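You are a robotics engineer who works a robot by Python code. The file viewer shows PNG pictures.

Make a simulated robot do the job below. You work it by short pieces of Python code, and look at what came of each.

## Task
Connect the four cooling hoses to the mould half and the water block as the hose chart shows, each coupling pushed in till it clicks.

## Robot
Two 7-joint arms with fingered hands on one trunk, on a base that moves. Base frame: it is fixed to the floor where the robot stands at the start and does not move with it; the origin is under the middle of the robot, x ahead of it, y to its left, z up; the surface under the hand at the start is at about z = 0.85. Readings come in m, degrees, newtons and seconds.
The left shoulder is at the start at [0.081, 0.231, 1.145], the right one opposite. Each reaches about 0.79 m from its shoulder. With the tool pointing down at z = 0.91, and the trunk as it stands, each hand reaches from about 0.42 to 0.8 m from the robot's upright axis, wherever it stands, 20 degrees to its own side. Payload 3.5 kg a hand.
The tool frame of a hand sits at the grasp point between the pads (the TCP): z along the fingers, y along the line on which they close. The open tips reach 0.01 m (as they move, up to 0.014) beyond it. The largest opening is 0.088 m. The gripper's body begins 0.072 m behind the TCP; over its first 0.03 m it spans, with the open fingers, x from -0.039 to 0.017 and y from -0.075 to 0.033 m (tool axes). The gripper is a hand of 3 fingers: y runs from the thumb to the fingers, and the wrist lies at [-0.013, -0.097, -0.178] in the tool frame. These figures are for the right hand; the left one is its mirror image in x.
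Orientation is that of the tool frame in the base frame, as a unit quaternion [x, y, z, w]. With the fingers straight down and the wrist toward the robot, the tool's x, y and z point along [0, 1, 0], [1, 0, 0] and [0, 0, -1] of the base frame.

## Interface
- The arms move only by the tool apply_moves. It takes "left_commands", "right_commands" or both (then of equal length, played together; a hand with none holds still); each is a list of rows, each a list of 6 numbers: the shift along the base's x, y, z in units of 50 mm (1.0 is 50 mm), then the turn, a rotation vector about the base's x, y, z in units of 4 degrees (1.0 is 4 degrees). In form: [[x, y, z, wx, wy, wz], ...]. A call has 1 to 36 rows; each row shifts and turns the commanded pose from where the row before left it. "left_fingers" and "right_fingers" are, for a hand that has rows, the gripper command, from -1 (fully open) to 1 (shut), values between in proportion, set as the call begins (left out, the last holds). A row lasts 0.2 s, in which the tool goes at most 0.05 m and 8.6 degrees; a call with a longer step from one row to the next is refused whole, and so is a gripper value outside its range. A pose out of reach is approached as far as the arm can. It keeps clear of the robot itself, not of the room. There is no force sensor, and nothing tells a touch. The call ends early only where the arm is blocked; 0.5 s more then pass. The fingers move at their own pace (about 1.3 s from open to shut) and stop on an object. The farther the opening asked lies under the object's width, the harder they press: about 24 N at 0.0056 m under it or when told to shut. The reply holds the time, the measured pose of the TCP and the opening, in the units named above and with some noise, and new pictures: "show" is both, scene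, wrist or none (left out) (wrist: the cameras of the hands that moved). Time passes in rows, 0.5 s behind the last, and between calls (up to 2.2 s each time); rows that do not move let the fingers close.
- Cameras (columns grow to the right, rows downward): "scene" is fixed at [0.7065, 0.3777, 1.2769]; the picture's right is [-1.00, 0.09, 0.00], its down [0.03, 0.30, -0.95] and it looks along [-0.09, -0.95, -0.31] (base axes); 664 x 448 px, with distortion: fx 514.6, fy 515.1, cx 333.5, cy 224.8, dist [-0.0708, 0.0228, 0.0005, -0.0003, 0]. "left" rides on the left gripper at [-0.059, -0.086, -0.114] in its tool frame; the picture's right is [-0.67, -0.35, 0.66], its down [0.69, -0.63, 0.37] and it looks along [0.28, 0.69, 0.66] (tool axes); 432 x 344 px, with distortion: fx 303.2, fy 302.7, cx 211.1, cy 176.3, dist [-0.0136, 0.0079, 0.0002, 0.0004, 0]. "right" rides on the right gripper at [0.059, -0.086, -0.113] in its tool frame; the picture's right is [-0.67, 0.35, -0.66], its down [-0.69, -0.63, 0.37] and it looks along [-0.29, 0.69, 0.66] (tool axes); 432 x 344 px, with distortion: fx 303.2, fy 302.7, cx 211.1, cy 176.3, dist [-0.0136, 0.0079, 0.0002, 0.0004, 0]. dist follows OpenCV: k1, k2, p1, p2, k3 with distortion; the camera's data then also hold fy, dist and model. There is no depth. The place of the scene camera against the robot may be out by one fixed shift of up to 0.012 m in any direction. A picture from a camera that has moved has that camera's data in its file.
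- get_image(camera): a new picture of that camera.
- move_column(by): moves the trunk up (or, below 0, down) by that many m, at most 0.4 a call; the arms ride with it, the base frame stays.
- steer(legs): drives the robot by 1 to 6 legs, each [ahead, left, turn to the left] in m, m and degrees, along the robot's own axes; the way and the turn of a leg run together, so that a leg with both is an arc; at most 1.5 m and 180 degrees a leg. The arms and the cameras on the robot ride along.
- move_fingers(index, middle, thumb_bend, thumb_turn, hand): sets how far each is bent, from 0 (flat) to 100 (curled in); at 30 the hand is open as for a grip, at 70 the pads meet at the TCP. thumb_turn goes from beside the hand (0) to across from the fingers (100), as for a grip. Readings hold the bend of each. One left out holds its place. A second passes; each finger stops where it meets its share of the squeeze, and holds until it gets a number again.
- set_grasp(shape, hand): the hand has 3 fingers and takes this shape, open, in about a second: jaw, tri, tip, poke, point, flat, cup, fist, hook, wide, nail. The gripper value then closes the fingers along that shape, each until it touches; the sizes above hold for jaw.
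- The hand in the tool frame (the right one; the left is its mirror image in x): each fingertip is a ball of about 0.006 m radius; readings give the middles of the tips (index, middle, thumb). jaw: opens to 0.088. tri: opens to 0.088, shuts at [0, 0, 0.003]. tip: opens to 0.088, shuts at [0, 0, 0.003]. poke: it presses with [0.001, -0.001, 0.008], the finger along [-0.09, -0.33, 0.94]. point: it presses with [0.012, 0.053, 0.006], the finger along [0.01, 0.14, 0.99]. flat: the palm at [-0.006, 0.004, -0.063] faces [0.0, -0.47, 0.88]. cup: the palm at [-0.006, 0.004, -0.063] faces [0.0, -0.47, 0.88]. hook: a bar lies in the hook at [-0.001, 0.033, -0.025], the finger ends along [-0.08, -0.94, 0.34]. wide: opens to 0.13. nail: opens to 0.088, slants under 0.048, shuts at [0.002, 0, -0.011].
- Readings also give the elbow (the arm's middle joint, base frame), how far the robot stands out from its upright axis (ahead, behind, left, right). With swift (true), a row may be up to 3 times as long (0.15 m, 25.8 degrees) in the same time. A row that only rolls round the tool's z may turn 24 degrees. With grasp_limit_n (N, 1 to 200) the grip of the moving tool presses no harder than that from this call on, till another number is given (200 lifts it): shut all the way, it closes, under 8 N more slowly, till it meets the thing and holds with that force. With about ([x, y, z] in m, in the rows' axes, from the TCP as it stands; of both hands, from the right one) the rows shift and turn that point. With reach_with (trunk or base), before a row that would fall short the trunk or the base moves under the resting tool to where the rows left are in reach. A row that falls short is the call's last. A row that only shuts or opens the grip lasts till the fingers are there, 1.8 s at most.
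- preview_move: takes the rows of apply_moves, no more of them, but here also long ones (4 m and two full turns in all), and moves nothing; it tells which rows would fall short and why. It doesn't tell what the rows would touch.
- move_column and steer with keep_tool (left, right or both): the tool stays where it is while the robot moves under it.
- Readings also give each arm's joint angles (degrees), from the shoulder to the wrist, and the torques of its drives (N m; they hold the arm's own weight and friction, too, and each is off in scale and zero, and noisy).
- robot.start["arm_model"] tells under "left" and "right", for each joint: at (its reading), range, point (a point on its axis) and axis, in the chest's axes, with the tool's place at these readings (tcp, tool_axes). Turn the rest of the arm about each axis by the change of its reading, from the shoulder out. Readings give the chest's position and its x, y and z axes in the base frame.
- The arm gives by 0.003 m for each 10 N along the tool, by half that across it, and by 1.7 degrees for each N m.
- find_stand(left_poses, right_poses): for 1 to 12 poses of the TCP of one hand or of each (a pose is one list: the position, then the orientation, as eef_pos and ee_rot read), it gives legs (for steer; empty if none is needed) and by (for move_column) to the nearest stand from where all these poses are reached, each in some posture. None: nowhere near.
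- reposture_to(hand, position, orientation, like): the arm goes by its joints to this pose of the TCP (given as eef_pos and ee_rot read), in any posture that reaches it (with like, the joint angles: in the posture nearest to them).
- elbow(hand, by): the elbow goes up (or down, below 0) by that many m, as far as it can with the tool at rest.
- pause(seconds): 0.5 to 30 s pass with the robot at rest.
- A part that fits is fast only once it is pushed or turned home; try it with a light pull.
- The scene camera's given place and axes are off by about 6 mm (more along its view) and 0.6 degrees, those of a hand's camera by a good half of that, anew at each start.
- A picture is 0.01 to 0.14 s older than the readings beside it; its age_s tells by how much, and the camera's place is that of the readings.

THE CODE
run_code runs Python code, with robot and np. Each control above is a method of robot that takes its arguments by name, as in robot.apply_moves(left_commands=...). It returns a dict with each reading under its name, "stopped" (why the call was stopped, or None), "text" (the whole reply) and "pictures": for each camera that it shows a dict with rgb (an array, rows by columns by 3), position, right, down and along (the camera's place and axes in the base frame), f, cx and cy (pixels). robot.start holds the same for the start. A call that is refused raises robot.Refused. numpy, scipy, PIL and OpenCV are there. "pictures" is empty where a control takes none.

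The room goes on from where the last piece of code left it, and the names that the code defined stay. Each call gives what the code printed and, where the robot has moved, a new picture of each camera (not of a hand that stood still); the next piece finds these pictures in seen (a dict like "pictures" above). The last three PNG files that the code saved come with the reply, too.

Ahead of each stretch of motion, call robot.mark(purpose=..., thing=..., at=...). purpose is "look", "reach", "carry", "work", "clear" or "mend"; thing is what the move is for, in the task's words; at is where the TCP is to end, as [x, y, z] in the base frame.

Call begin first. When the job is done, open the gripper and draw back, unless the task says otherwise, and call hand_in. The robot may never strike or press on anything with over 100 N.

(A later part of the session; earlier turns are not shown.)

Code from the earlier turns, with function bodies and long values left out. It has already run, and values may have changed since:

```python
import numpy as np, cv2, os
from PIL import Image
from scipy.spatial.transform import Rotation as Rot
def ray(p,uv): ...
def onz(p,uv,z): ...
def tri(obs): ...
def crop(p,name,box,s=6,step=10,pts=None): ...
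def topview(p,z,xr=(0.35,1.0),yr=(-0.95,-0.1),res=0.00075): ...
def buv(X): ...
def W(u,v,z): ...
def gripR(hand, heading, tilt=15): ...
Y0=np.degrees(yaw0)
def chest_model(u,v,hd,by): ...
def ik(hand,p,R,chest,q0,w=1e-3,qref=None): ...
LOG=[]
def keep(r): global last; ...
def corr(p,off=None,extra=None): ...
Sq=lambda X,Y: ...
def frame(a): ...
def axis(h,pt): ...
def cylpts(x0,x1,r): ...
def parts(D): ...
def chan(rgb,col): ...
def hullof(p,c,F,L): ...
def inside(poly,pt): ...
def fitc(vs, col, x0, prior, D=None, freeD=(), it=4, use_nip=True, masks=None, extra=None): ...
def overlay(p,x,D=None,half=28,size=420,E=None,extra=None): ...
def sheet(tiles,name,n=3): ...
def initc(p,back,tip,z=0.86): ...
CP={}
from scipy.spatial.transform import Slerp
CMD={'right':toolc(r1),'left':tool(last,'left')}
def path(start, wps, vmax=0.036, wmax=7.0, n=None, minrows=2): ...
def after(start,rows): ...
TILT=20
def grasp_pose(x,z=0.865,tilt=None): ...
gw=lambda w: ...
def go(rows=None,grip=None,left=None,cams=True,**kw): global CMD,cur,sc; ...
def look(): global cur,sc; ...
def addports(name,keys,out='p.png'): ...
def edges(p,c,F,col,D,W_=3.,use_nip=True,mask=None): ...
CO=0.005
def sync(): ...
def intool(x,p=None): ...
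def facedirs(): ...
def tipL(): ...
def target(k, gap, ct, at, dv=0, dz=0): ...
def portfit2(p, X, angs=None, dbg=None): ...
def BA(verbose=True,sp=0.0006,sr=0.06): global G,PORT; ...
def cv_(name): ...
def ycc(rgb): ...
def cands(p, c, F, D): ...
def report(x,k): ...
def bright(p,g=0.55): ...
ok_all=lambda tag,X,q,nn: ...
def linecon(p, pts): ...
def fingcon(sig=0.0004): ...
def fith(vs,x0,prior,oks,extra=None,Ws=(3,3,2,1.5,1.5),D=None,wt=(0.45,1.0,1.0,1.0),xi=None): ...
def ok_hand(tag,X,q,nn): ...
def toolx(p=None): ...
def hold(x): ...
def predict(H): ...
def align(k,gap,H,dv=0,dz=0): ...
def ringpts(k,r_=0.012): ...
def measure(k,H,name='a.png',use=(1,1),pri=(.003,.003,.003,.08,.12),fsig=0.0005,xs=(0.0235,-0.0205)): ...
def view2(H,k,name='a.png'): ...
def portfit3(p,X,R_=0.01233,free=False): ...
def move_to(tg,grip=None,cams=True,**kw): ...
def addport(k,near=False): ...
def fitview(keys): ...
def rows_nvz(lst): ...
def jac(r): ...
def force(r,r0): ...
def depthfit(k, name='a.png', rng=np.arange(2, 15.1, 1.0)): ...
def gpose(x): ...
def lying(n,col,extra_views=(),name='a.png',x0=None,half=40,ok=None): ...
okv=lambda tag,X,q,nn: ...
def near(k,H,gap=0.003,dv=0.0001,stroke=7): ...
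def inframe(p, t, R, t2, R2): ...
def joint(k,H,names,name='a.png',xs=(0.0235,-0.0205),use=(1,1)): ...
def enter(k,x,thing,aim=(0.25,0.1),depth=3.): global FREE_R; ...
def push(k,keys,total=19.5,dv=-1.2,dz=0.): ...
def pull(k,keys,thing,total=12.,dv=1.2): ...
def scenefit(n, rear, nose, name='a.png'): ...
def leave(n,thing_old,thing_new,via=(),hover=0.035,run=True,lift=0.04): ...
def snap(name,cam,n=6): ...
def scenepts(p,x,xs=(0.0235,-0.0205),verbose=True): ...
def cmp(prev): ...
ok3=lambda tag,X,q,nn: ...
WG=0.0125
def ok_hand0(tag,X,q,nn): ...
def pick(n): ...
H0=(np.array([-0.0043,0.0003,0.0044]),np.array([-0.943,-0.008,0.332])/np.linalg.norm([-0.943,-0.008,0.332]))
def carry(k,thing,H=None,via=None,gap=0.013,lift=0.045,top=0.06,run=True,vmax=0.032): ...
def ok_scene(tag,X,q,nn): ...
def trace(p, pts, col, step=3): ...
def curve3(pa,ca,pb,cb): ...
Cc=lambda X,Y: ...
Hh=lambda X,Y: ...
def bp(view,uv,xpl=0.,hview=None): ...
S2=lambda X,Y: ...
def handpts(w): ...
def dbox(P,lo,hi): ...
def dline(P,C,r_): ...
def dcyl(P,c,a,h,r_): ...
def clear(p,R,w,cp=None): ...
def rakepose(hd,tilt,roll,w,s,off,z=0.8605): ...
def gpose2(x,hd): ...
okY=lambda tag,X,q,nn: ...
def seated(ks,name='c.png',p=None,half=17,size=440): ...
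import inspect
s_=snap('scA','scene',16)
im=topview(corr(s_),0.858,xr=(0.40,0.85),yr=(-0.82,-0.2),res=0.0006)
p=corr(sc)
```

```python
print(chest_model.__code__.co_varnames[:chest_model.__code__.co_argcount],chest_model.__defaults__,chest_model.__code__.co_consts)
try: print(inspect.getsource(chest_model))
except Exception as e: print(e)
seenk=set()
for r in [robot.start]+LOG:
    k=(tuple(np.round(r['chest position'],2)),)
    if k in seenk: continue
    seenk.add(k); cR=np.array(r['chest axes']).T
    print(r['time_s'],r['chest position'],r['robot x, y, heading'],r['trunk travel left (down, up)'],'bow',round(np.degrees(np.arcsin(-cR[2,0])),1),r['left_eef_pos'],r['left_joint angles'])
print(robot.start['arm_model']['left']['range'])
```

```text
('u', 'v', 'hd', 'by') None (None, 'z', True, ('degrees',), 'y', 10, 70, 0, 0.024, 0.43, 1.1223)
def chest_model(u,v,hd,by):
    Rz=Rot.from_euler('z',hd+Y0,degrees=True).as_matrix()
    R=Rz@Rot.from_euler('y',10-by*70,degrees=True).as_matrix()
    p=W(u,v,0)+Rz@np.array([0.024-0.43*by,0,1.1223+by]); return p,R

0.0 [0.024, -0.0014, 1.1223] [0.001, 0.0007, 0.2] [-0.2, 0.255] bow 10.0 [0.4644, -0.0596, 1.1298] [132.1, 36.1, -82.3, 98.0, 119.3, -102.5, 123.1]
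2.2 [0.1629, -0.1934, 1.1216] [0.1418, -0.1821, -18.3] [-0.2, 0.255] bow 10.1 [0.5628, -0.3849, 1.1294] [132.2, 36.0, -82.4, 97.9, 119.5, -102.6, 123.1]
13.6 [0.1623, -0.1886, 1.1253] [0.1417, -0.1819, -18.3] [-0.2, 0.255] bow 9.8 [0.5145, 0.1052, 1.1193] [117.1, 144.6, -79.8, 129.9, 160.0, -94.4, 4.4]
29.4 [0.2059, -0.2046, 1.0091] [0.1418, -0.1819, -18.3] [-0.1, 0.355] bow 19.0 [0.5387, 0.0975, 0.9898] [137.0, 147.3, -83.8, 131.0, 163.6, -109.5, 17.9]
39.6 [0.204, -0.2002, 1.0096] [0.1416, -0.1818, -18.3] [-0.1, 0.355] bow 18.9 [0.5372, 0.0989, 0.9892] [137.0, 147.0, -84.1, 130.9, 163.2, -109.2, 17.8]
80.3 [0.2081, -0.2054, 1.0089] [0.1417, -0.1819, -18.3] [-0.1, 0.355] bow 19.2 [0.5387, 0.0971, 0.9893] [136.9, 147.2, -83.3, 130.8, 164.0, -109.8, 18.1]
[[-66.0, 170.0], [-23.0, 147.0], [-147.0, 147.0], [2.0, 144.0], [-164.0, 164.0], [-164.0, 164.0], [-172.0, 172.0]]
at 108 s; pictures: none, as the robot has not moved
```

```python
def chest2(by,du=0,dv=0):
    # by: from the start height; interpolated from the two readings
    Rz=Rot.from_euler('z',-18.3,degrees=True).as_matrix(); bow=max(10-by*91,0.)
    p=np.array([0.1418,-0.1819,0])+W(du,dv,0)+Rz@np.array([0.024+0.0049*(bow-10),0,1.1223+by-0.0015*(bow-10)]); return p,Rz@Rot.from_euler('y',bow,degrees=True).as_matrix()
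print(chest2(-0.1)[0],chest2(0)[0])
def PW(u,v,z,hd,tilt=20): return W(u,v,z),gripR('right',hd+Y0,tilt)
def chain(ps,ch,q0,nsub=5,verbose=True):
    q=np.array(q0,float); prev=ps[0]; out=[]
    for i,ps_ in enumerate(ps):
        sl=Slerp([0,1],Rot.from_matrix([prev[1],ps_[1]])); em=0
        for t in np.linspace(0,1,nsub+1)[1:]:
            q,e,pts=ik('right',prev[0]+(ps_[0]-prev[0])*t,sl(t).as_matrix(),ch,q,w=2e-3); em=max(em,e)
        prev=ps_; out.append(q)
        if verbose: print('  ',buv(ps_[0]),'err %.0f mm'%(em*1e3),np.round(q).astype(int),'elbow',np.round(buv(pts[3]),2))
    return out
seq=[PW(.87,-.393,.918,0),PW(.75,-.51,.92,-79),PW(.749,-.508,.863,-79),PW(.66,-.48,.89,-55),PW(.575,-.42,.90,-30),PW(.56,-.34,.92,-10),PW(.64,-.22,.95,0),PW(.82,-.103,.925,0),PW(.88,-.103,.918,0),PW(.75,-.13,.96,45),PW(.655,-.155,.863,95),PW(.75,-.09,.95,45),PW(.88,-.029,.918,0),PW(.72,-.1,.96,45),PW(.611,-.148,.863,95),PW(.70,-.24,.96,45),PW(.88,-.34,.918,0)]
for by,du in [(-0.1,0),(0,0),(0.1,0),(0.2,0),(-0.1,-0.1)]:
    print('by',by,'du',du); chain(seq,chest2(by,du),last['right_joint angles'])
```

```text
0.87  -0.393  0.918] err 0 mm [ 87  59 -36  64 132 -98 -45] elbow [ 0.56 -0.55  0.99]
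   [ 0.75 -0.51  0.92] err 0 mm [ 72  94 -38 115  93 -87  53] elbow [ 0.42 -0.65  1.05]
   [ 0.749 -0.508  0.863] err 0 mm [ 65  93 -41 118  83 -80  55] elbow [ 0.41 -0.65  1.03]
   [ 0.66 -0.48  0.89] err 0 mm [ 61 120 -43 134  94 -45  24] elbow [ 0.32 -0.64  1.13]
   [ 0.575 -0.42   0.9  ] err 10 mm [ 45 146 -35 144 164 -20 -65] elbow [ 0.27 -0.56  1.23]
   [ 0.56 -0.34  0.92] err 13 mm [ 39 138 -13 144 164 -29 -60] elbow [ 0.3  -0.58  1.22]
   [ 0.64 -0.22  0.95] err 0 mm [-10 147  44 123 158 -29 -47] elbow [ 0.42 -0.52  1.22]
   [ 0.82  -0.103  0.925] err 122 mm [-62 147  90 104 118 -27 -34] elbow [ 0.5  -0.55  1.1 ]
   [ 0.88  -0.103  0.918] err 156 mm [-64 147  90  99 121 -24 -43] elbow [ 0.51 -0.55  1.09]
   [ 0.75 -0.13  0.96] err 140 mm [-57 147  90  99 163 -56 -85] elbow [ 0.5  -0.54  1.12]
   [ 0.655 -0.155  0.863] err 106 mm [ -66  147   91  108  164  -79 -114] elbow [ 0.51 -0.55  1.09]
   [ 0.75 -0.09  0.95] err 122 mm [-58 147  90 103 159 -47 -86] elbow [ 0.5  -0.54  1.12]
   [ 0.88  -0.029  0.918] err 207 mm [-64 147  90 105 111 -18 -34] elbow [ 0.51 -0.55  1.1 ]
   [ 0.72 -0.1   0.96] err 181 mm [-55 147  90 105 161 -50 -82] elbow [ 0.5  -0.54  1.12]
   [ 0.611 -0.148  0.863] err 97 mm [ -65  147   92  113  164  -77 -111] elbow [ 0.51 -0.55  1.09]
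   [ 0.7  -0.24  0.96] err 75 mm [-66 147 104  92 164 -85 -70] elbow [ 0.5  -0.55  1.1 ]
   [ 0.88  -0.34   0.918] err 42 mm [-66 147  88  71 153 -57 -67] elbow [ 0.51 -0.55  1.09]
by 0 du 0
   [ 0.87  -0.393  0.918] err 0 mm [ 76  43 -38  42 124 -90 -66] elbow [ 0.53 -0.5   1.07]
   [ 0.75 -0.51  0.92] err 0 mm [ 51  75 -37 106  72 -81  49] elbow [ 0.4  -0.63  1.08]
   [ 0.749 -0.508  0.863] err 0 mm [ 46  71 -40 104  63 -75  49] elbow [ 0.4  -0.63  1.05]
   [ 0.66 -0.48  0.89] err 0 mm [ 33  91 -34 124  69 -53  30] elbow [ 0.33 -0.66  1.12]
   [ 0.575 -0.42   0.9  ] err 0 mm [ 26 105 -34 139  73 -32   7] elbow [ 0.3  -0.66  1.19]
   [ 0.56 -0.34  0.92] err 0 mm [ 39  92 -36 142  92 -47  -9] elbow [ 0.34 -0.66  1.13]
   [ 0.64 -0.22  0.95] err 0 mm [ 67  61 -49 123  98 -69  -4] elbow [ 0.48 -0.58  1.07]
   [ 0.82  -0.103  0.925] err 0 mm [ 83  25 -52  63 101 -70 -32] elbow [ 0.56 -0.39  1.06]
   [ 0.88  -0.103  0.918] err 0 mm [ 93  10 -45  22 109 -71 -59] elbow [ 0.56 -0.3   1.1 ]
   [ 0.75 -0.13  0.96] err 0 mm [  82   27  -44   62  136 -105  -61] elbow [ 0.56 -0.4   1.07]
   [ 0.655 -0.155  0.863] err 0 mm [  76   23  -54   65  156 -136  -83] elbow [ 0.55 -0.4   1.03]
   [ 0.75 -0.09  0.95] err 0 mm [  85   21  -46   57  133 -102  -63] elbow [ 0.57 -0.37  1.07]
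   [ 0.88  -0.029  0.918] err 17 mm [ 99   0 -61  11 121 -61 -62] elbow [ 0.55 -0.25  1.11]
   [ 0.72 -0.1   0.96] err 0 mm [ 87  31 -58  71 139 -90 -63] elbow [ 0.56 -0.42  1.09]
   [ 0.611 -0.148  0.863] err 0 mm [  78   30  -64   80  154 -119  -88] elbow [ 0.55 -0.43  1.04]
   [ 0.7  -0.24  0.96] err 0 mm [ 77  52 -54  87 148 -96 -66] elbow [ 0.52 -0.53  1.09]
   [ 0.88  -0.34   0.918] err 0 mm [ 82  42 -55  42 132 -79 -67] elbow [ 0.55 -0.48  1.09]
by 0.1 du 0
   [ 0.87  -0.393  0.918] err 32 mm [ 72  28 -78  11 159 -70 -99] elbow [ 0.51 -0.42  1.17]
   [ 0.75 -0.51  0.92] err 96 mm [  72   27 -101    2  138  -60  -16] elbow [ 0.5  -0.42  1.16]
   [ 0.749 -0.508  0.863] err 94 mm [  66   24 -107    2  141  -48  -19] elbow [ 0.49 -0.42  1.12]
   [ 0.66 -0.48  0.89] err 144 mm [ 63  33 -84   2 164 -79 -59] elbow [ 0.48 -0.46  1.13]
   [ 0.575 -0.42   0.9  ] err 185 mm [  57   33  -55    2  163 -110  -76] elbow [ 0.47 -0.47  1.12]
   [ 0.56 -0.34  0.92] err 192 mm [  62   24  -43    2  152 -121  -76] elbow [ 0.49 -0.42  1.13]
   [ 0.64 -0.22  0.95] err 184 mm [  77    8  -43    2  131 -105  -70] elbow [ 0.51 -0.32  1.18]
   [ 0.82  -0.103  0.925] err 113 mm [ 77   0 -53  11 115 -58 -76] elbow [ 0.5  -0.28  1.17]
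   [ 0.88  -0.103  0.918] err 49 mm [ 79   2 -82  11 143 -46 -84] elbow [ 0.5  -0.29  1.17]
   [ 0.75 -0.13  0.96] err 36 mm [  82    6  -79   12  164  -98 -100] elbow [ 0.51 -0.3   1.19]
   [ 0.655 -0.155  0.863] err 8 mm [  74    0  -82   11  160 -122 -129] elbow [ 0.49 -0.28  1.14]
   [ 0.75 -0.09  0.95] err 10 mm [  82    2  -79   11  161  -92 -101] elbow [ 0.5  -0.28  1.19]
   [ 0.88  -0.029  0.918] err 68 mm [ 81  -4 -93  11 149 -38 -81] elbow [ 0.49 -0.25  1.17]
   [ 0.72 -0.1   0.96] err 47 mm [ 82  17 -86  41 160 -79 -95] elbow [ 0.52 -0.35  1.2 ]
   [ 0.611 -0.148  0.863] err 0 mm [  73   14  -89   45  159 -106 -122] elbow [ 0.51 -0.35  1.15]
   [ 0.7  -0.24  0.96] err 0 mm [ 77  42 -86  65 159 -78 -99] elbow [ 0.5  -0.48  1.22]
   [ 0.88  -0.34   0.918] err 33 mm [ 74  23 -83  11 160 -65 -97] elbow [ 0.51 -0.4   1.17]
by 0.2 du 0
   [ 0.87  -0.393  0.918] err 62 mm [  63   24  -81   11  160  -55 -111] elbow [ 0.49 -0.42  1.22]
   [ 0.75 -0.51  0.92] err 64 mm [  61   22 -109    2  139  -37  -22] elbow [ 0.47 -0.42  1.2 ]
   [ 0.749 -0.508  0.863] err 60 mm [  55   19 -114    2  141  -23  -25] elbow [ 0.45 -0.41  1.17]
   [ 0.66 -0.48  0.89] err 107 mm [ 51  27 -79   2 164 -57 -80] elbow [ 0.45 -0.45  1.18]
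   [ 0.575 -0.42   0.9  ] err 144 mm [  45   28  -55    2  164  -89 -100] elbow [ 0.43 -0.46  1.16]
   [ 0.56 -0.34  0.92] err 153 mm [  50   20  -48    2  152 -100 -100] elbow [ 0.45 -0.42  1.17]
   [ 0.64 -0.22  0.95] err 147 mm [ 64   5 -50   2 134 -86 -89] elbow [ 0.49 -0.33  1.22]
   [ 0.82  -0.103  0.925] err 84 mm [ 68  -1 -71  11 130 -42 -89] elbow [ 0.48 -0.28  1.22]
   [ 0.88  -0.103  0.918] err 82 mm [ 69   0 -85  11 145 -34 -96] elbow [ 0.48 -0.29  1.23]
   [ 0.75 -0.13  0.96] err 67 mm [  73    3  -86   11  162  -83 -113] elbow [ 0.49 -0.3   1.24]
   [ 0.655 -0.155  0.863] err 41 mm [  65   -2  -89   11  150 -101 -143] elbow [ 0.47 -0.29  1.2 ]
   [ 0.75 -0.09  0.95] err 41 mm [  72    0  -84   11  158  -77 -113] elbow [ 0.48 -0.28  1.24]
   [ 0.88  -0.029  0.918] err 102 mm [ 71  -6 -92  11 147 -27 -92] elbow [ 0.47 -0.26  1.23]
   [ 0.72 -0.1   0.96] err 79 mm [  73    0  -87   11  163  -83 -111] elbow [ 0.49 -0.28  1.24]
   [ 0.611 -0.148  0.863] err 17 mm [  63   -4  -91   11  153 -105 -140] elbow [ 0.46 -0.28  1.19]
   [ 0.7  -0.24  0.96] err 18 mm [  69    8  -77    2  164 -105 -115] elbow [ 0.49 -0.33  1.23]
   [ 0.88  -0.34   0.918] err 64 mm [  65   19  -84   11  160  -51 -109] elbow [ 0.49 -0.39  1.22]
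by -0.1 du -0.1
   [ 0.87  -0.393  0.918] err 23 mm [110  40 -75  11 158 -94 -75] elbow [ 0.51 -0.42  1.05]
   [ 0.75 -0.51  0.92] err 97 mm [116  40 -95   2 138 -95  -3] elbow [ 0.51 -0.42  1.07]
   [ 0.749 -0.508  0.863] err 104 mm [109  38 -98   2 140 -89  -5] elbow [ 0.51 -0.42  1.03]
   [ 0.66 -0.48  0.89] err 158 mm [ 111   46  -82    2  157 -116  -24] elbow [ 0.5  -0.45  1.06]
   [ 0.575 -0.42   0.9  ] err 208 mm [ 109   45  -51    2  164 -151  -21] elbow [ 0.5  -0.45  1.06]
   [ 0.56 -0.34  0.92] err 212 mm [ 114   34  -36    2  164 -164  -14] elbow [ 0.51 -0.39  1.08]
   [ 0.64 -0.22  0.95] err 199 mm [ 123   19  -37    2  140 -137  -31] elbow [ 0.5 -0.3  1.1]
   [ 0.82  -0.103  0.925] err 112 mm [120   9 -47   2 121 -84 -58] elbow [ 0.49 -0.26  1.07]
   [ 0.88  -0.103  0.918] err 37 mm [117  14 -76  11 143 -70 -63] elbow [ 0.51 -0.28  1.05]
   [ 0.75 -0.13  0.96] err 28 mm [ 120   17  -59   11  163 -124  -71] elbow [ 0.5  -0.3   1.08]
   [ 0.655 -0.155  0.863] err 28 mm [  97   27  -48   58  164 -145  -75] elbow [ 0.51 -0.38  0.97]
   [ 0.75 -0.09  0.95] err 16 mm [ 119   13  -52   11  152 -118  -73] elbow [ 0.5  -0.28  1.07]
   [ 0.88  -0.029  0.918] err 54 mm [119   8 -86  11 149 -60 -61] elbow [ 0.5  -0.25  1.04]
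   [ 0.72 -0.1   0.96] err 38 mm [ 117   26  -67   38  164 -108  -67] elbow [ 0.51 -0.35  1.07]
   [ 0.611 -0.148  0.863] err 22 mm [  95   32  -52   73  164 -135  -73] elbow [ 0.51 -0.41  0.97]
   [ 0.7  -0.24  0.96] err 18 mm [  97   41  -32   62  156 -132  -45] elbow [ 0.5  -0.46  1.  ]
   [ 0.88  -0.34   0.918] err 24 mm [110  34 -53  11 135 -92 -71] elbow [ 0.51 -0.4   1.05]
at 108 s; pictures: none, as the robot has not moved
```

```python
def rowsof(ps):
    return [list((b[0]-a[0])/0.05)+list(np.degrees(Rot.from_matrix(b[1]@a[1].T).as_rotvec())/4) for a,b in zip(ps[:-1],ps[1:])]
ch=(np.array(last['chest position']),np.array(last['chest axes']).T)
seq=[toolx(),PW(.80,-.46,.975,-35),PW(.75,-.51,.92,-79),PW(.749,-.508,.863,-79),PW(.71,-.505,.885,-62),PW(.63,-.48,.90,-25,15),PW(.585,-.42,.915,5,10),PW(.585,-.33,.93,20,5),PW(.64,-.24,.95,20,10),PW(.75,-.14,.95,10),PW(.82,-.103,.925,0),PW(.895,-.103,.918,0),PW(.75,-.13,.96,45),PW(.655,-.155,.863,95),PW(.75,-.09,.95,45),PW(.895,-.029,.918,0),PW(.72,-.1,.96,45),PW(.611,-.148,.863,95),PW(.70,-.24,.96,45),PW(.895,-.34,.918,0)]
chain(seq,ch,last['right_joint angles'])
print(robot.preview_move(right_commands=rowsof(seq[:12]))['text'])
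print(robot.preview_move(right_commands=rowsof(seq))['text'])
```

```text
[ 0.8698 -0.3924  0.9184] err 0 mm [ 84  62 -35  71 128 -93 -41] elbow [ 0.55 -0.56  0.99]
   [ 0.8   -0.46   0.975] err 0 mm [ 80  85 -34  96 120 -83  -6] elbow [ 0.47 -0.63  1.04]
   [ 0.75 -0.51  0.92] err 0 mm [ 73  97 -41 116  94 -85  53] elbow [ 0.41 -0.65  1.06]
   [ 0.749 -0.508  0.863] err 0 mm [ 67  95 -43 119  83 -78  56] elbow [ 0.41 -0.65  1.04]
   [ 0.71  -0.505  0.885] err 0 mm [ 63 110 -42 125  92 -55  30] elbow [ 0.36 -0.65  1.1 ]
   [ 0.63 -0.48  0.9 ] err 0 mm [ 78 125 -62 127 146 -48 -46] elbow [ 0.29 -0.64  1.13]
   [ 0.585 -0.42   0.915] err 0 mm [ 83 118 -59 128 164 -71 -57] elbow [ 0.32 -0.65  1.12]
   [ 0.585 -0.33   0.93 ] err 0 mm [ 92  96 -55 126 161 -83 -38] elbow [ 0.43 -0.64  1.08]
   [ 0.64 -0.24  0.95] err 0 mm [102  75 -58 117 149 -79 -27] elbow [ 0.52 -0.58  1.07]
   [ 0.75 -0.14  0.95] err 0 mm [108  54 -64  98 125 -70 -20] elbow [ 0.59 -0.49  1.06]
   [ 0.82  -0.103  0.925] err 0 mm [110  42 -68  80 117 -67 -18] elbow [ 0.61 -0.43  1.05]
   [ 0.895 -0.103  0.918] err 0 mm [111  30 -64  50 124 -73 -36] elbow [ 0.62 -0.37  1.04]
   [ 0.75 -0.13  0.96] err 0 mm [106  43 -56  76 153 -99 -52] elbow [ 0.61 -0.44  1.04]
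   [ 0.655 -0.155  0.863] err 15 mm [  93   39  -55   90  164 -124  -72] elbow [ 0.61 -0.45  0.97]
   [ 0.75 -0.09  0.95] err 5 mm [ 102   32  -45   73  143 -106  -44] elbow [ 0.62 -0.4   1.01]
   [ 0.895 -0.029  0.918] err 0 mm [114  12 -52  29 113 -77 -39] elbow [ 0.61 -0.28  1.04]
   [ 0.72 -0.1   0.96] err 0 mm [ 102   37  -46   83  145 -102  -41] elbow [ 0.62 -0.43  1.01]
   [ 0.611 -0.148  0.863] err 6 mm [  93   40  -56   99  164 -119  -69] elbow [ 0.61 -0.45  0.97]
   [ 0.7  -0.24  0.96] err 3 mm [  93   61  -43   97  158 -105  -46] elbow [ 0.56 -0.54  1.02]
   [ 0.895 -0.34   0.918] err 0 mm [ 94  55 -46  60 132 -91 -46] elbow [ 0.58 -0.52  1.01]
every row is in reach
right fingertips at the last pose, as now bent (base frame): [[0.821, -0.351, 0.913], [0.835, -0.355, 0.918], [0.82, -0.377, 0.917]]
right hand would fall short: row 13, 14, 17, 18 (row 13: joint 5 at its end (1 is at the shoulder); short by 0.045 m and 16.0 degrees; another posture of the arm reaches the last pose; with reach_with the robot looks for a place from which the rows are in reach)
right fingertips at the last pose, as now bent (base frame): [[0.75, -0.578, 0.913], [0.764, -0.581, 0.918], [0.75, -0.604, 0.917]]
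at 108 s; pictures: scene
```

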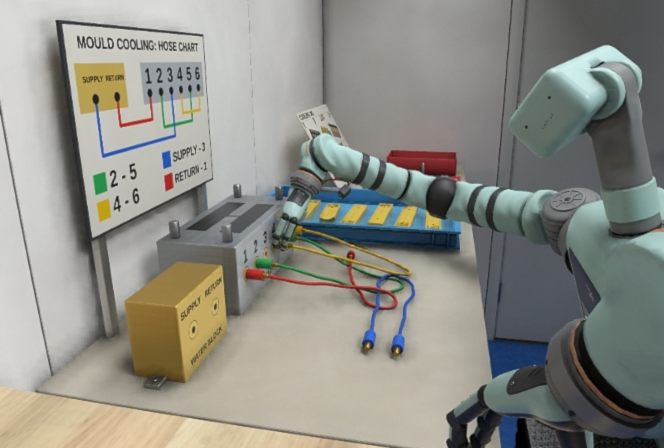

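```python
CP['Ra']=np.r_[W(0.7485,-0.513,0.8608),np.radians(-80+Y0),0]
r=leave('Ra','yellow coupling in port 4','red hose coupling',via=[W(.805,-.455,.975)],hover=0.045)
Image.fromarray(cur['rgb']).resize((1296,1032),Image.BICUBIC).save('a.png')
crop(sc,'b.png',(255,170,430,365),6)
```

```text
14 every row is in reach
r56 t 113.1 stopped None uvz [ 0.7487 -0.51    0.9081] err mm [ 1.  -1.9  0.1] deg [ 0.08 -0.03 -0.3 ] w 0.0357
  tips [[0.0045, 0.0244, 0.0033], [-0.0089, 0.0237, 0.003], [-0.0009, -0.0246, 0.0013]] q [75.0, 96.7, -44.3, 117.5, 91.6, -84.6, 55.7] tau [8.12, 7.24, 6.06, -1.49, -0.21, 0.08, 0.01]
at 113 s; pictures: scene, right, a.png, b.png
```

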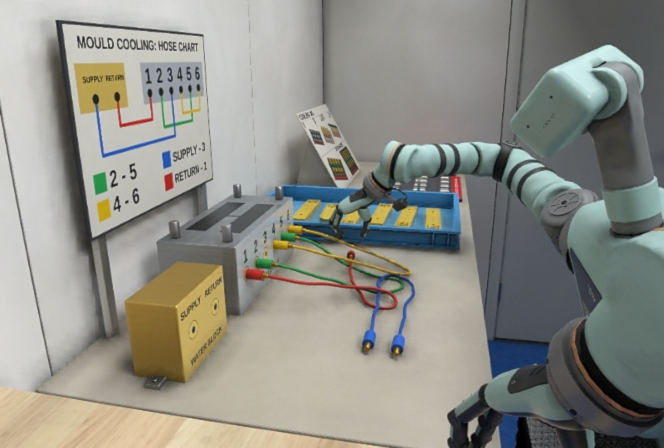

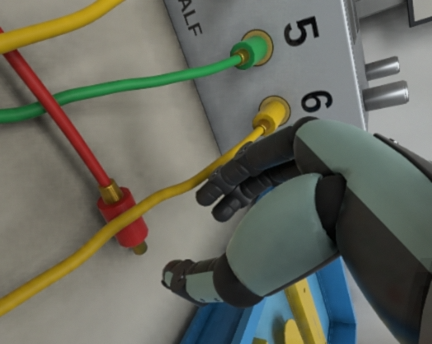

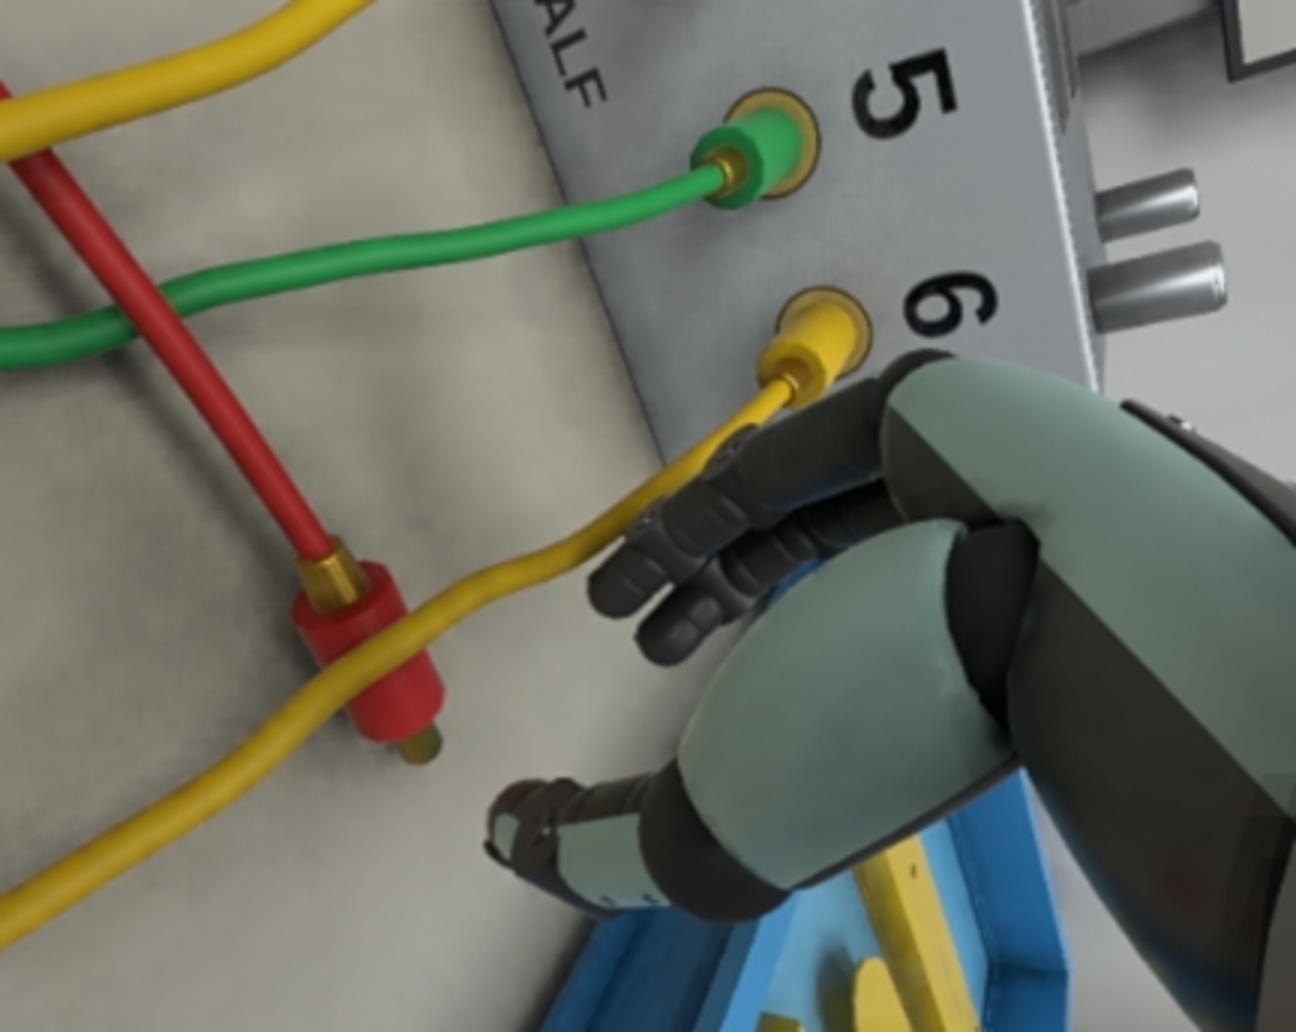

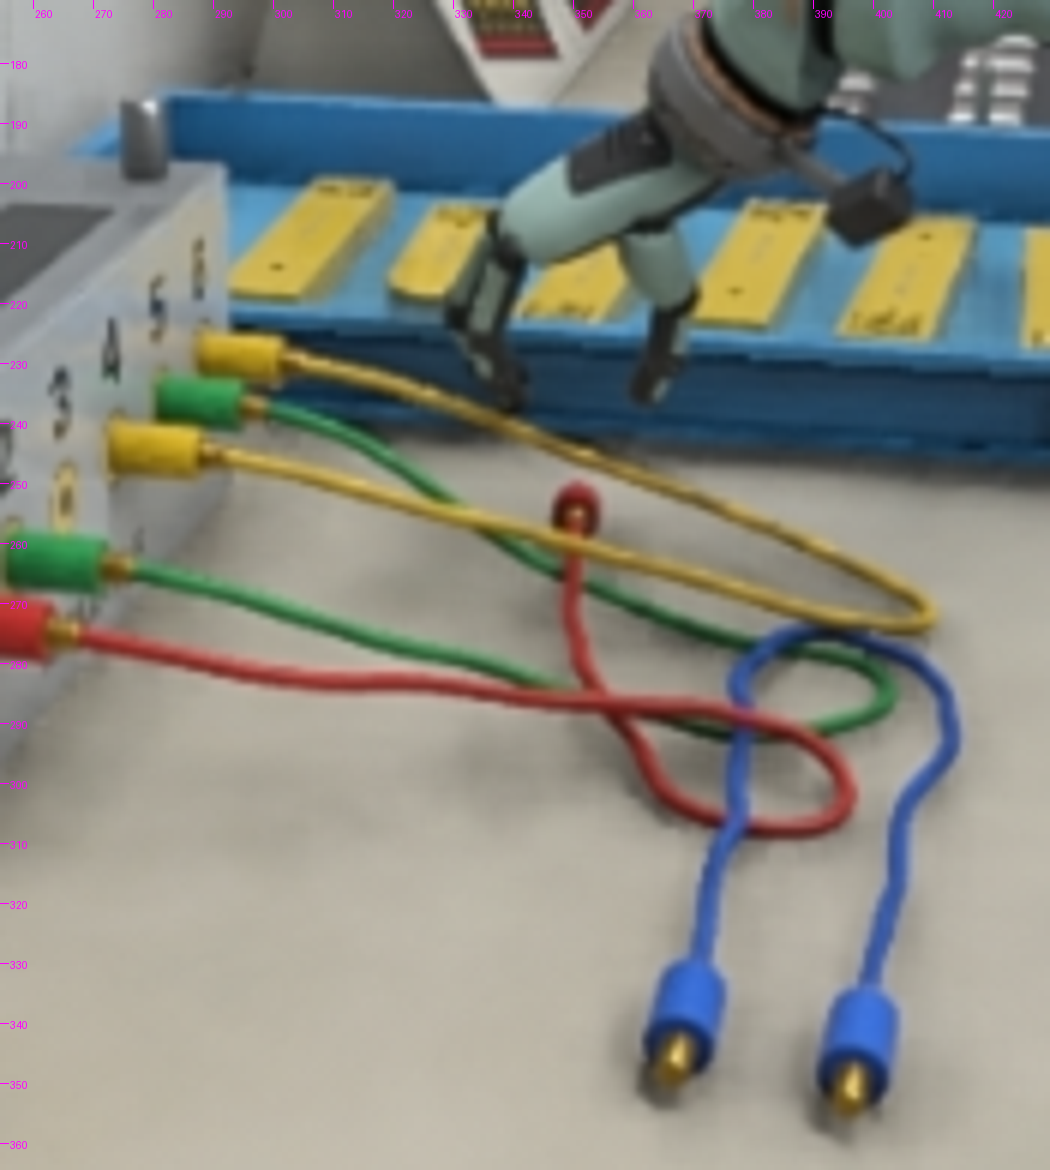

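```python
fitview([])
ph=cv_(cur['name']); ps=corr(sc)
y6h=trace(ph,np.array([(0,925),(150,830),(300,715),(380,655),(480,590),(570,555),(640,500)])/3,'yellow' if False else 'y',step=10) if False else None
```

```text
view fix mm [-0.06 -0.18  0.  ] cost 0.0
at 113 s; pictures: none, as the robot has not moved
```

```python
y6h=trace(ph,np.array([(10,920),(150,830),(300,715),(380,655),(480,590),(570,555),(640,500)])/3,'yellow',step=15)
y6s=trace(ps,[(305,229.5),(320,233.5),(335,239),(350,244.5),(365,250),(380,256),(395,262),(408,269)],'yellow',step=0.3)
print(np.round(curve3(ph,y6h,ps,y6s),3))
y4h=trace(ph,np.array([(10,125),(130,90),(250,50),(330,5)])/3,'yellow',step=20)
y4s=trace(ps,[(295,246),(310,250),(330,255),(350,260),(370,266),(390,272),(405,274)],'yellow',step=0.3)
print(np.round(curve3(ph,y4h,ps,y4s),3))
a,b=tri([(ph,(318/3,556/3)),(ps,(350.3,255.3))]) if False else (None,None)
x0=np.r_[W(0.7485,-0.512,0.864),np.radians(-80+Y0),-0.1]
okR=lambda tag,X,q,nn: tag!='rim' and ok_all(tag,X,q,nn) and abs((q[1]-219)+0.72*(q[0]-126))>11
okS=lambda tag,X,q,nn: tag=='body' and q[1]<257
x,i=fith([ph,ps],x0,np.array([.008,.008,.004,.2,.2]),[okR,okS],Ws=(7,5,4,3,2,1.5),wt=(.5,.5))
print(buv(x[:3]),np.degrees(x[3])-Y0,np.degrees(x[4]),i['n'],i['med'])
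sheet([overlay(ph,x,half=50,size=600,E=i['E'][0]),overlay(ps,x,half=20,size=600,E=i['E'][1])],'a.png',2)
```

```text
[[ 0.678 -0.488  0.868  0.125]
 [ 0.682 -0.488  0.87   0.131]
 [ 0.686 -0.488  0.872  0.171]
 [ 0.691 -0.488  0.873  0.155]
 [ 0.696 -0.489  0.874  0.139]
 [ 0.701 -0.488  0.876  0.091]
 [ 0.706 -0.489  0.878  0.181]
 [ 0.712 -0.488  0.88   0.147]
 [ 0.718 -0.487  0.882  0.134]
 [ 0.724 -0.487  0.884  0.18 ]
 [ 0.73  -0.486  0.886  0.162]
 [ 0.737 -0.487  0.888  0.091]
 [ 0.745 -0.488  0.89   0.112]
 [ 0.755 -0.49   0.891  0.162]
 [ 0.764 -0.492  0.894  0.084]
 [ 0.773 -0.494  0.897  0.104]
 [ 0.782 -0.495  0.9    0.163]]
[[ 0.722 -0.403  0.887  0.119]
 [ 0.728 -0.403  0.889  0.22 ]
 [ 0.736 -0.403  0.891  0.078]
 [ 0.744 -0.402  0.892  0.184]
 [ 0.753 -0.401  0.895  0.212]
 [ 0.762 -0.4    0.897  0.076]]
[ 0.751  -0.5139  0.8621] -70.43539110344653 2.6821719289303747 [40, 16] [0.39, 0.25]
at 113 s; pictures: a.png
```

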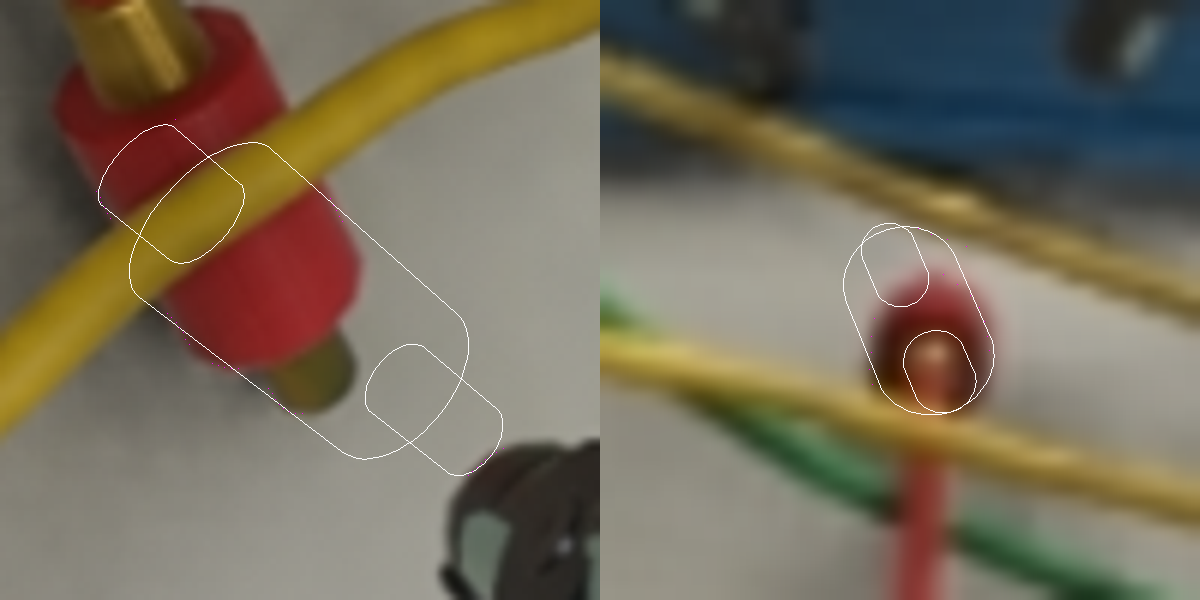

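```python
def tri2(pa,qa,pb,qb):
    o1,d1=ray(pa,qa); o2,d2=ray(pb,qb); t=np.linalg.lstsq(np.c_[d1,-d2],o2-o1,rcond=None)[0]; A_,B_=o1+d1*t[0],o2+d2*t[1]; return (A_+B_)/2,np.linalg.norm(A_-B_)
ft,e=tri2(ph,(113,199),ps,(350.5,254.7)); print(buv(ft),e)
tp=onz(ph,(140,247.5),0.8565); print(buv(tp),np.linalg.norm(tp-ft))
d=(tp-ft)/np.linalg.norm(tp-ft); x0=np.r_[ft+0.015*d,np.arctan2(d[1],d[0]),np.arcsin(d[2])]
x,i=fith([ph,ps],x0,np.array([.008,.008,.004,.2,.2]),[okR,okS],Ws=(4,3,2,1.5),wt=(.5,.5))
print(buv(x[:3]),np.degrees(x[3])-Y0,np.degrees(x[4]),i['n'],i['med'])
sheet([overlay(ph,x,half=50,size=600,E=i['E'][0]),overlay(ps,x,half=20,size=600,E=i['E'][1])],'a.png',2)
```

```text
[ 0.7432 -0.4826  0.8695] 0.0011308999793548694
[ 0.7521 -0.5238  0.8565] 0.044079758191949814
[ 0.7464 -0.4967  0.8646] -80.76892056500563 -13.507613857804852 [182, 20] [0.2, 0.2]
at 113 s; pictures: a.png
```

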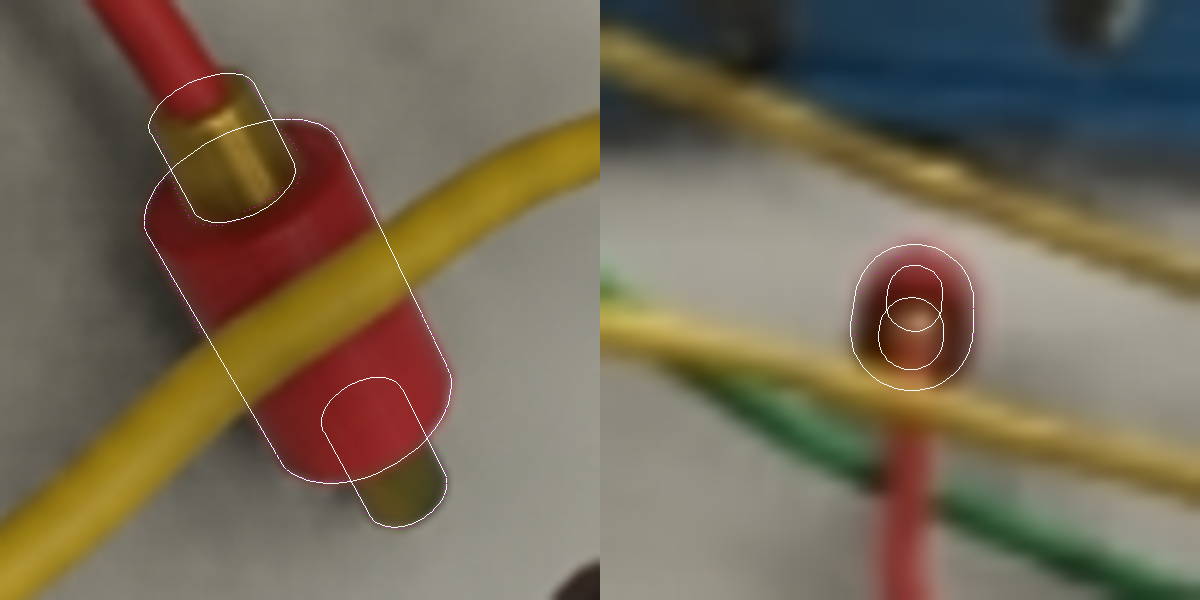

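```python
CP['Ra']=x.copy()
rh=trace(ph,np.array([(310,535),(240,425),(160,315),(80,210),(40,160)])/3,'red',step=15)
rs=trace(ps,[(350,262),(349.7,268),(350,274),(351.5,280),(354,285)],'red',step=0.3)
print(np.round(curve3(ph,rh,ps,rs),3))
def gpose3(x):
    a=axis(x[3],x[4]); return x[:3]-CO*a+[0,0,0.0022],gripR('right',np.degrees(x[3]),TILT+np.degrees(x[4]))
gp,gR=gpose3(x); a=axis(x[3],0); print(buv(gp))
CMD['right']=toolx()
rows=path(CMD['right'],[(gp+0.028*a+[0,0,0.022],gR),(gp+0.024*a+[0,0,0.003],gR),(gp+0.012*a,gR),(gp,gR)],vmax=0.014,wmax=5)
print(len(rows),robot.preview_move(right_commands=rows)['text'].split('\n')[0])
robot.mark(purpose='reach',thing='red hose coupling',at=list(map(float,gp)))
r=go(rows); fitview([])
t,R=toolx(); print('off',np.round(R.T@(t-gp)*1e3,1))
Image.fromarray(cur['rgb']).resize((1296,1032),Image.BICUBIC).save('a.png')
sheet([overlay(cv_(cur['name']),x,half=60,size=600),overlay(corr(sc),x,half=30,size=600)],'b.png',2)
```

```text
[[ 0.748 -0.472  0.863  4.225]
 [ 0.746 -0.464  0.865  3.602]
 [ 0.743 -0.456  0.868  3.03 ]
 [ 0.741 -0.448  0.87   2.371]
 [ 0.739 -0.441  0.871  1.791]
 [ 0.737 -0.435  0.873  1.118]
 [ 0.735 -0.429  0.875  0.533]
 [ 0.733 -0.423  0.876  0.099]
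 [ 0.732 -0.418  0.875  0.077]
 [ 0.732 -0.413  0.875  0.085]
 [ 0.731 -0.408  0.875  0.115]]
[ 0.7456 -0.4919  0.868 ]
8 every row is in reach
r57 t 115.1 stopped None uvz [ 0.7444 -0.4922  0.8688] err mm [-1.2 -0.3  0.9] deg [ 0.09 -0.19  0.17] w 0.0355
  tips [[0.0045, 0.0244, 0.0033], [-0.0089, 0.0237, 0.003], [-0.0009, -0.0246, 0.0013]] q [68.0, 97.9, -44.2, 116.1, 93.4, -69.2, 53.4] tau [7.53, 7.84, 6.09, -1.09, 0.01, 0.3, -0.02]
view fix mm [ 0.22 -0.22  0.51] cost 0.0
off [-0.3 -0.7 -0.7]
at 115 s; pictures: scene, right, a.png, b.png
```

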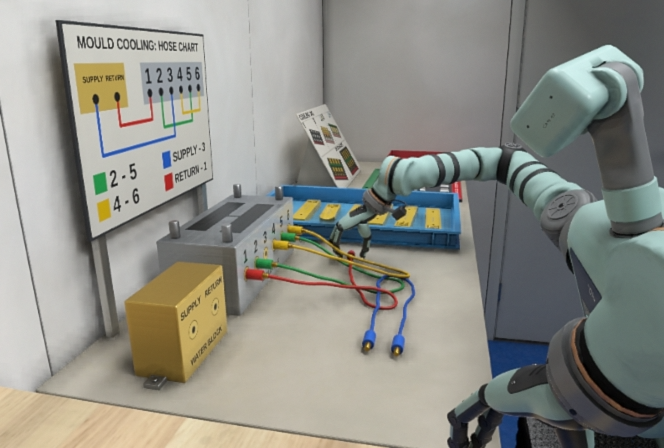

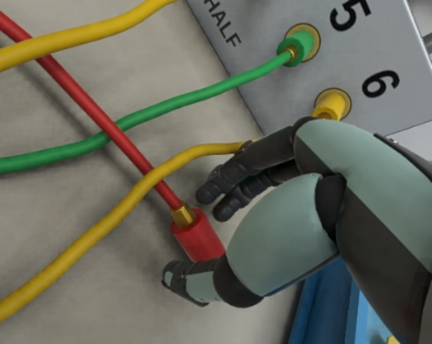

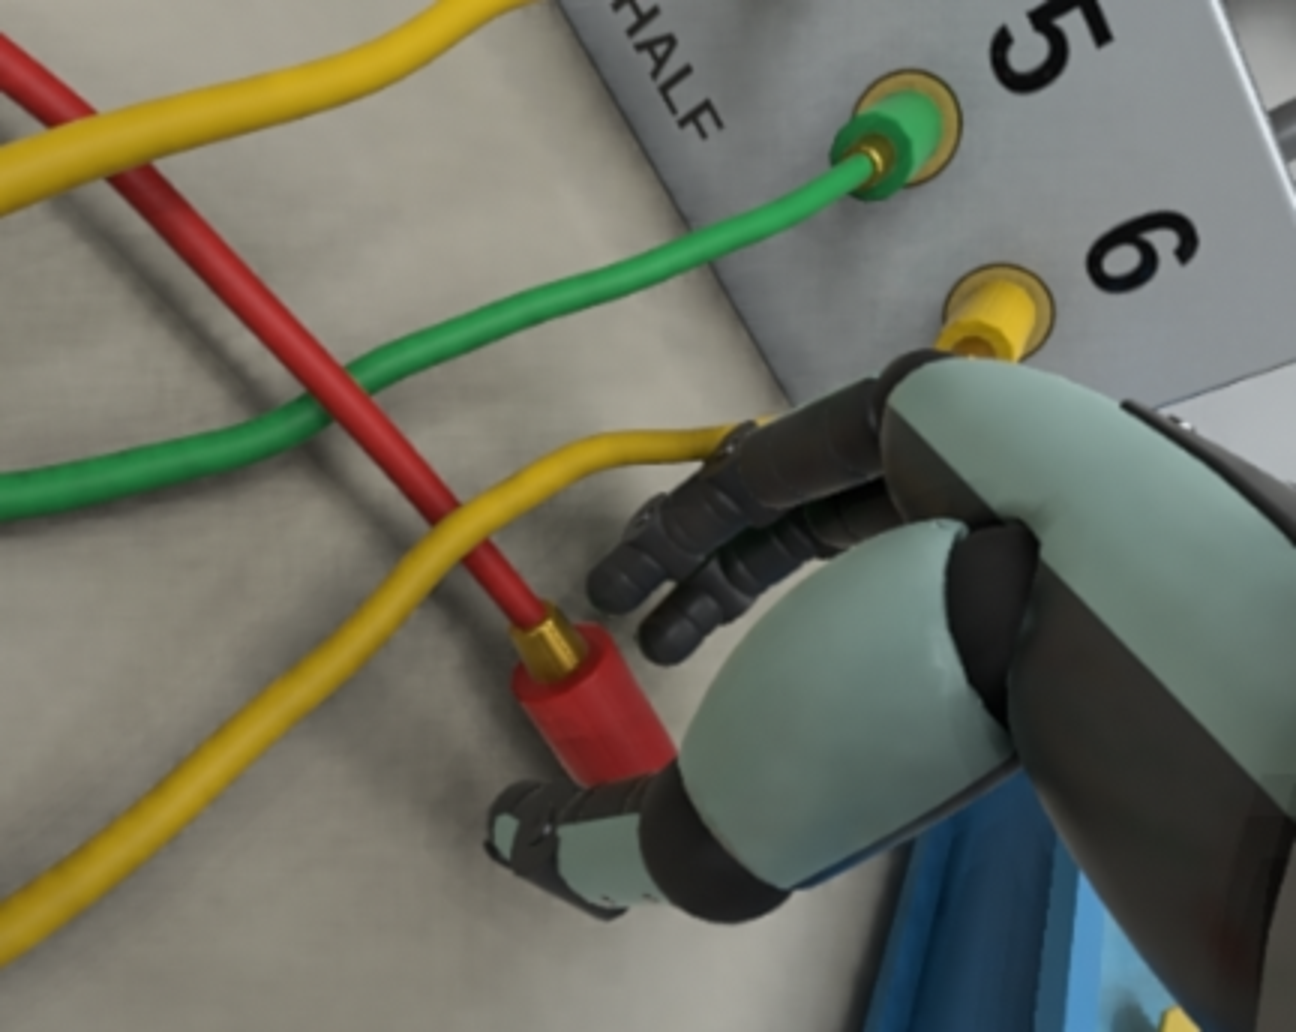

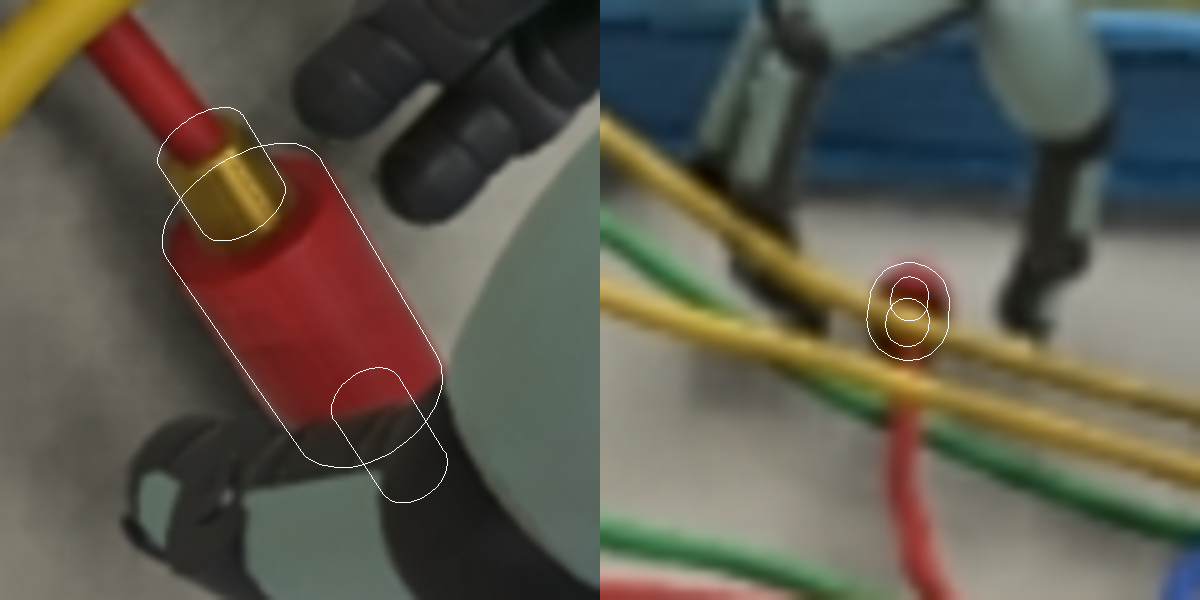

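```python
ph2=cv_(cur['name'])
okR2=lambda tag,X,q,nn: tag in('body','fer') and ok_all(tag,X,q,nn) and q[1]<254 and q[0]<224
x2,i=fith([ph,ph2,ps],x,np.array([.004,.004,.002,.1,.1]),[okR,okR2,okS],Ws=(4,3,2,1.5),wt=(.5,.5,.5))
print(buv(x2[:3]),np.degrees(x2[3])-Y0,np.degrees(x2[4]),i['n'],i['med']); print('hold',hold(x2),'H0',H0)
x3,i=fith([ph2],x2,np.array([.002,.002,.0007,.03,.03]),[okR2],Ws=(3,2,1.5),wt=(.5,)); print('hold',hold(x3))
gp3,_=gpose3(x3); t,R=toolx(); print('off',np.round(R.T@(t-gp3)*1e3,1))
sheet([overlay(ph2,x2,half=50,size=600),overlay(ph2,x3,half=50,size=600)],'a.png',2)
```

```text
[ 0.7465 -0.497   0.8644] -80.05398562982575 -14.306736133071022 [167, 130, 20] [0.23, 0.26, 0.15]
hold (array([-0.0044,  0.0007,  0.0048]), array([-0.9352,  0.0083,  0.3541])) H0 (array([-0.0043,  0.0003,  0.0044]), array([-0.9432, -0.008 ,  0.3321]))
hold (array([-0.0054, -0.    ,  0.0045]), array([-0.9376,  0.0014,  0.3477]))
off [ 0.9  0.  -0.6]
at 115 s; pictures: a.png
```

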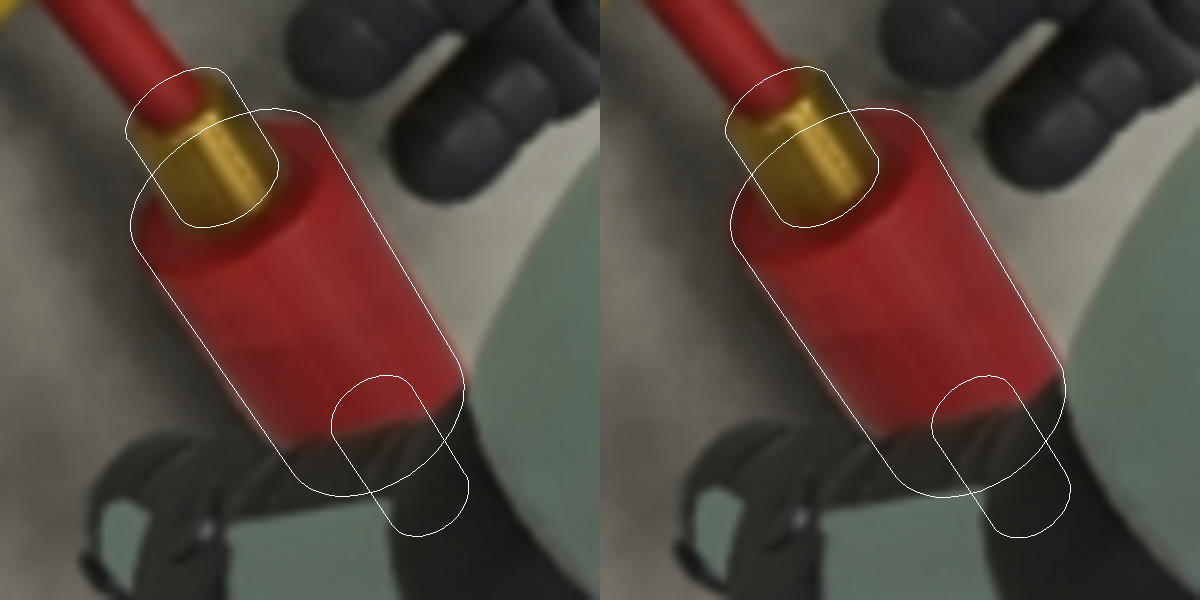

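```python
CP['Ra']=x3
r=go([[0]*6],grip=gw(WG)); fitview([])
t,R=toolx(); u0=buv(t)
seq=[(t,R),(t+[0,0,0.012]+0.008*axis(x3[3],0),R),PW(.70,-.512,.893,-62,12),PW(.63,-.505,.905,-32,12),PW(.578,-.455,.915,-5,8),PW(.578,-.37,.93,15,5)]
rest=[PW(.63,-.26,.95,20,10),PW(.75,-.14,.95,10),PW(.82,-.103,.925,0),PW(.895,-.103,.918,0)]
rowsA=path(seq[0],seq[1:],vmax=0.024,wmax=7)
print(len(rowsA),robot.preview_move(right_commands=rowsA+rowsof([seq[-1]]+rest))['text'])
ch=(np.array(last['chest position']),np.array(last['chest axes']).T); chain(seq+rest,ch,last['right_joint angles'])
Image.fromarray(cur['rgb']).resize((1296,1032),Image.BICUBIC).save('a.png')
```

```text
r58 t 116.6 stopped None uvz [ 0.7443 -0.4916  0.8701] err mm [-1.4  0.3  2.1] deg [ 0.03 -0.15  0.13] w 0.0134
  tips [[0.0071, 0.0122, 0.0034], [-0.0098, 0.0126, 0.0022], [0.0002, -0.013, 0.0016]] q [68.1, 97.9, -44.1, 116.0, 93.5, -69.2, 53.3] tau [7.5, 6.72, 5.49, -0.74, 0.06, 0.12, 0.05]
view fix mm [ 0.21 -0.    0.46] cost 0.0
17 every row is in reach
right fingertips at the last pose, as now bent (base frame): [[0.822, -0.351, 0.911], [0.836, -0.354, 0.917], [0.821, -0.376, 0.914]]
   [ 0.7447 -0.4918  0.87  ] err 0 mm [ 68  98 -44 115  94 -69  52] elbow [ 0.4  -0.65  1.05]
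   [ 0.746  -0.4997  0.882 ] err 0 mm [ 69  99 -44 114  96 -69  50] elbow [ 0.4  -0.65  1.06]
   [ 0.7   -0.512  0.893] err 0 mm [ 64 114 -45 120 107 -51  18] elbow [ 0.34 -0.65  1.11]
   [ 0.63  -0.505  0.905] err 0 mm [ 77 126 -63 123 147 -50 -42] elbow [ 0.28 -0.64  1.14]
   [ 0.578 -0.455  0.915] err 0 mm [ 86 124 -66 126 164 -70 -55] elbow [ 0.29 -0.64  1.12]
   [ 0.578 -0.37   0.93 ] err 1 mm [115 106 -84 127 164 -80 -46] elbow [ 0.38 -0.65  1.11]
   [ 0.63 -0.26  0.95] err 0 mm [120  83 -82 119 156 -70 -40] elbow [ 0.48 -0.59  1.12]
   [ 0.75 -0.14  0.95] err 0 mm [123  58 -86  97 135 -55 -32] elbow [ 0.57 -0.49  1.12]
   [ 0.82  -0.103  0.925] err 0 mm [123  44 -90  79 131 -52 -28] elbow [ 0.6  -0.43  1.11]
   [ 0.895 -0.103  0.918] err 0 mm [118  31 -84  49 140 -64 -44] elbow [ 0.61 -0.37  1.07]
at 117 s; pictures: scene, right, a.png
```

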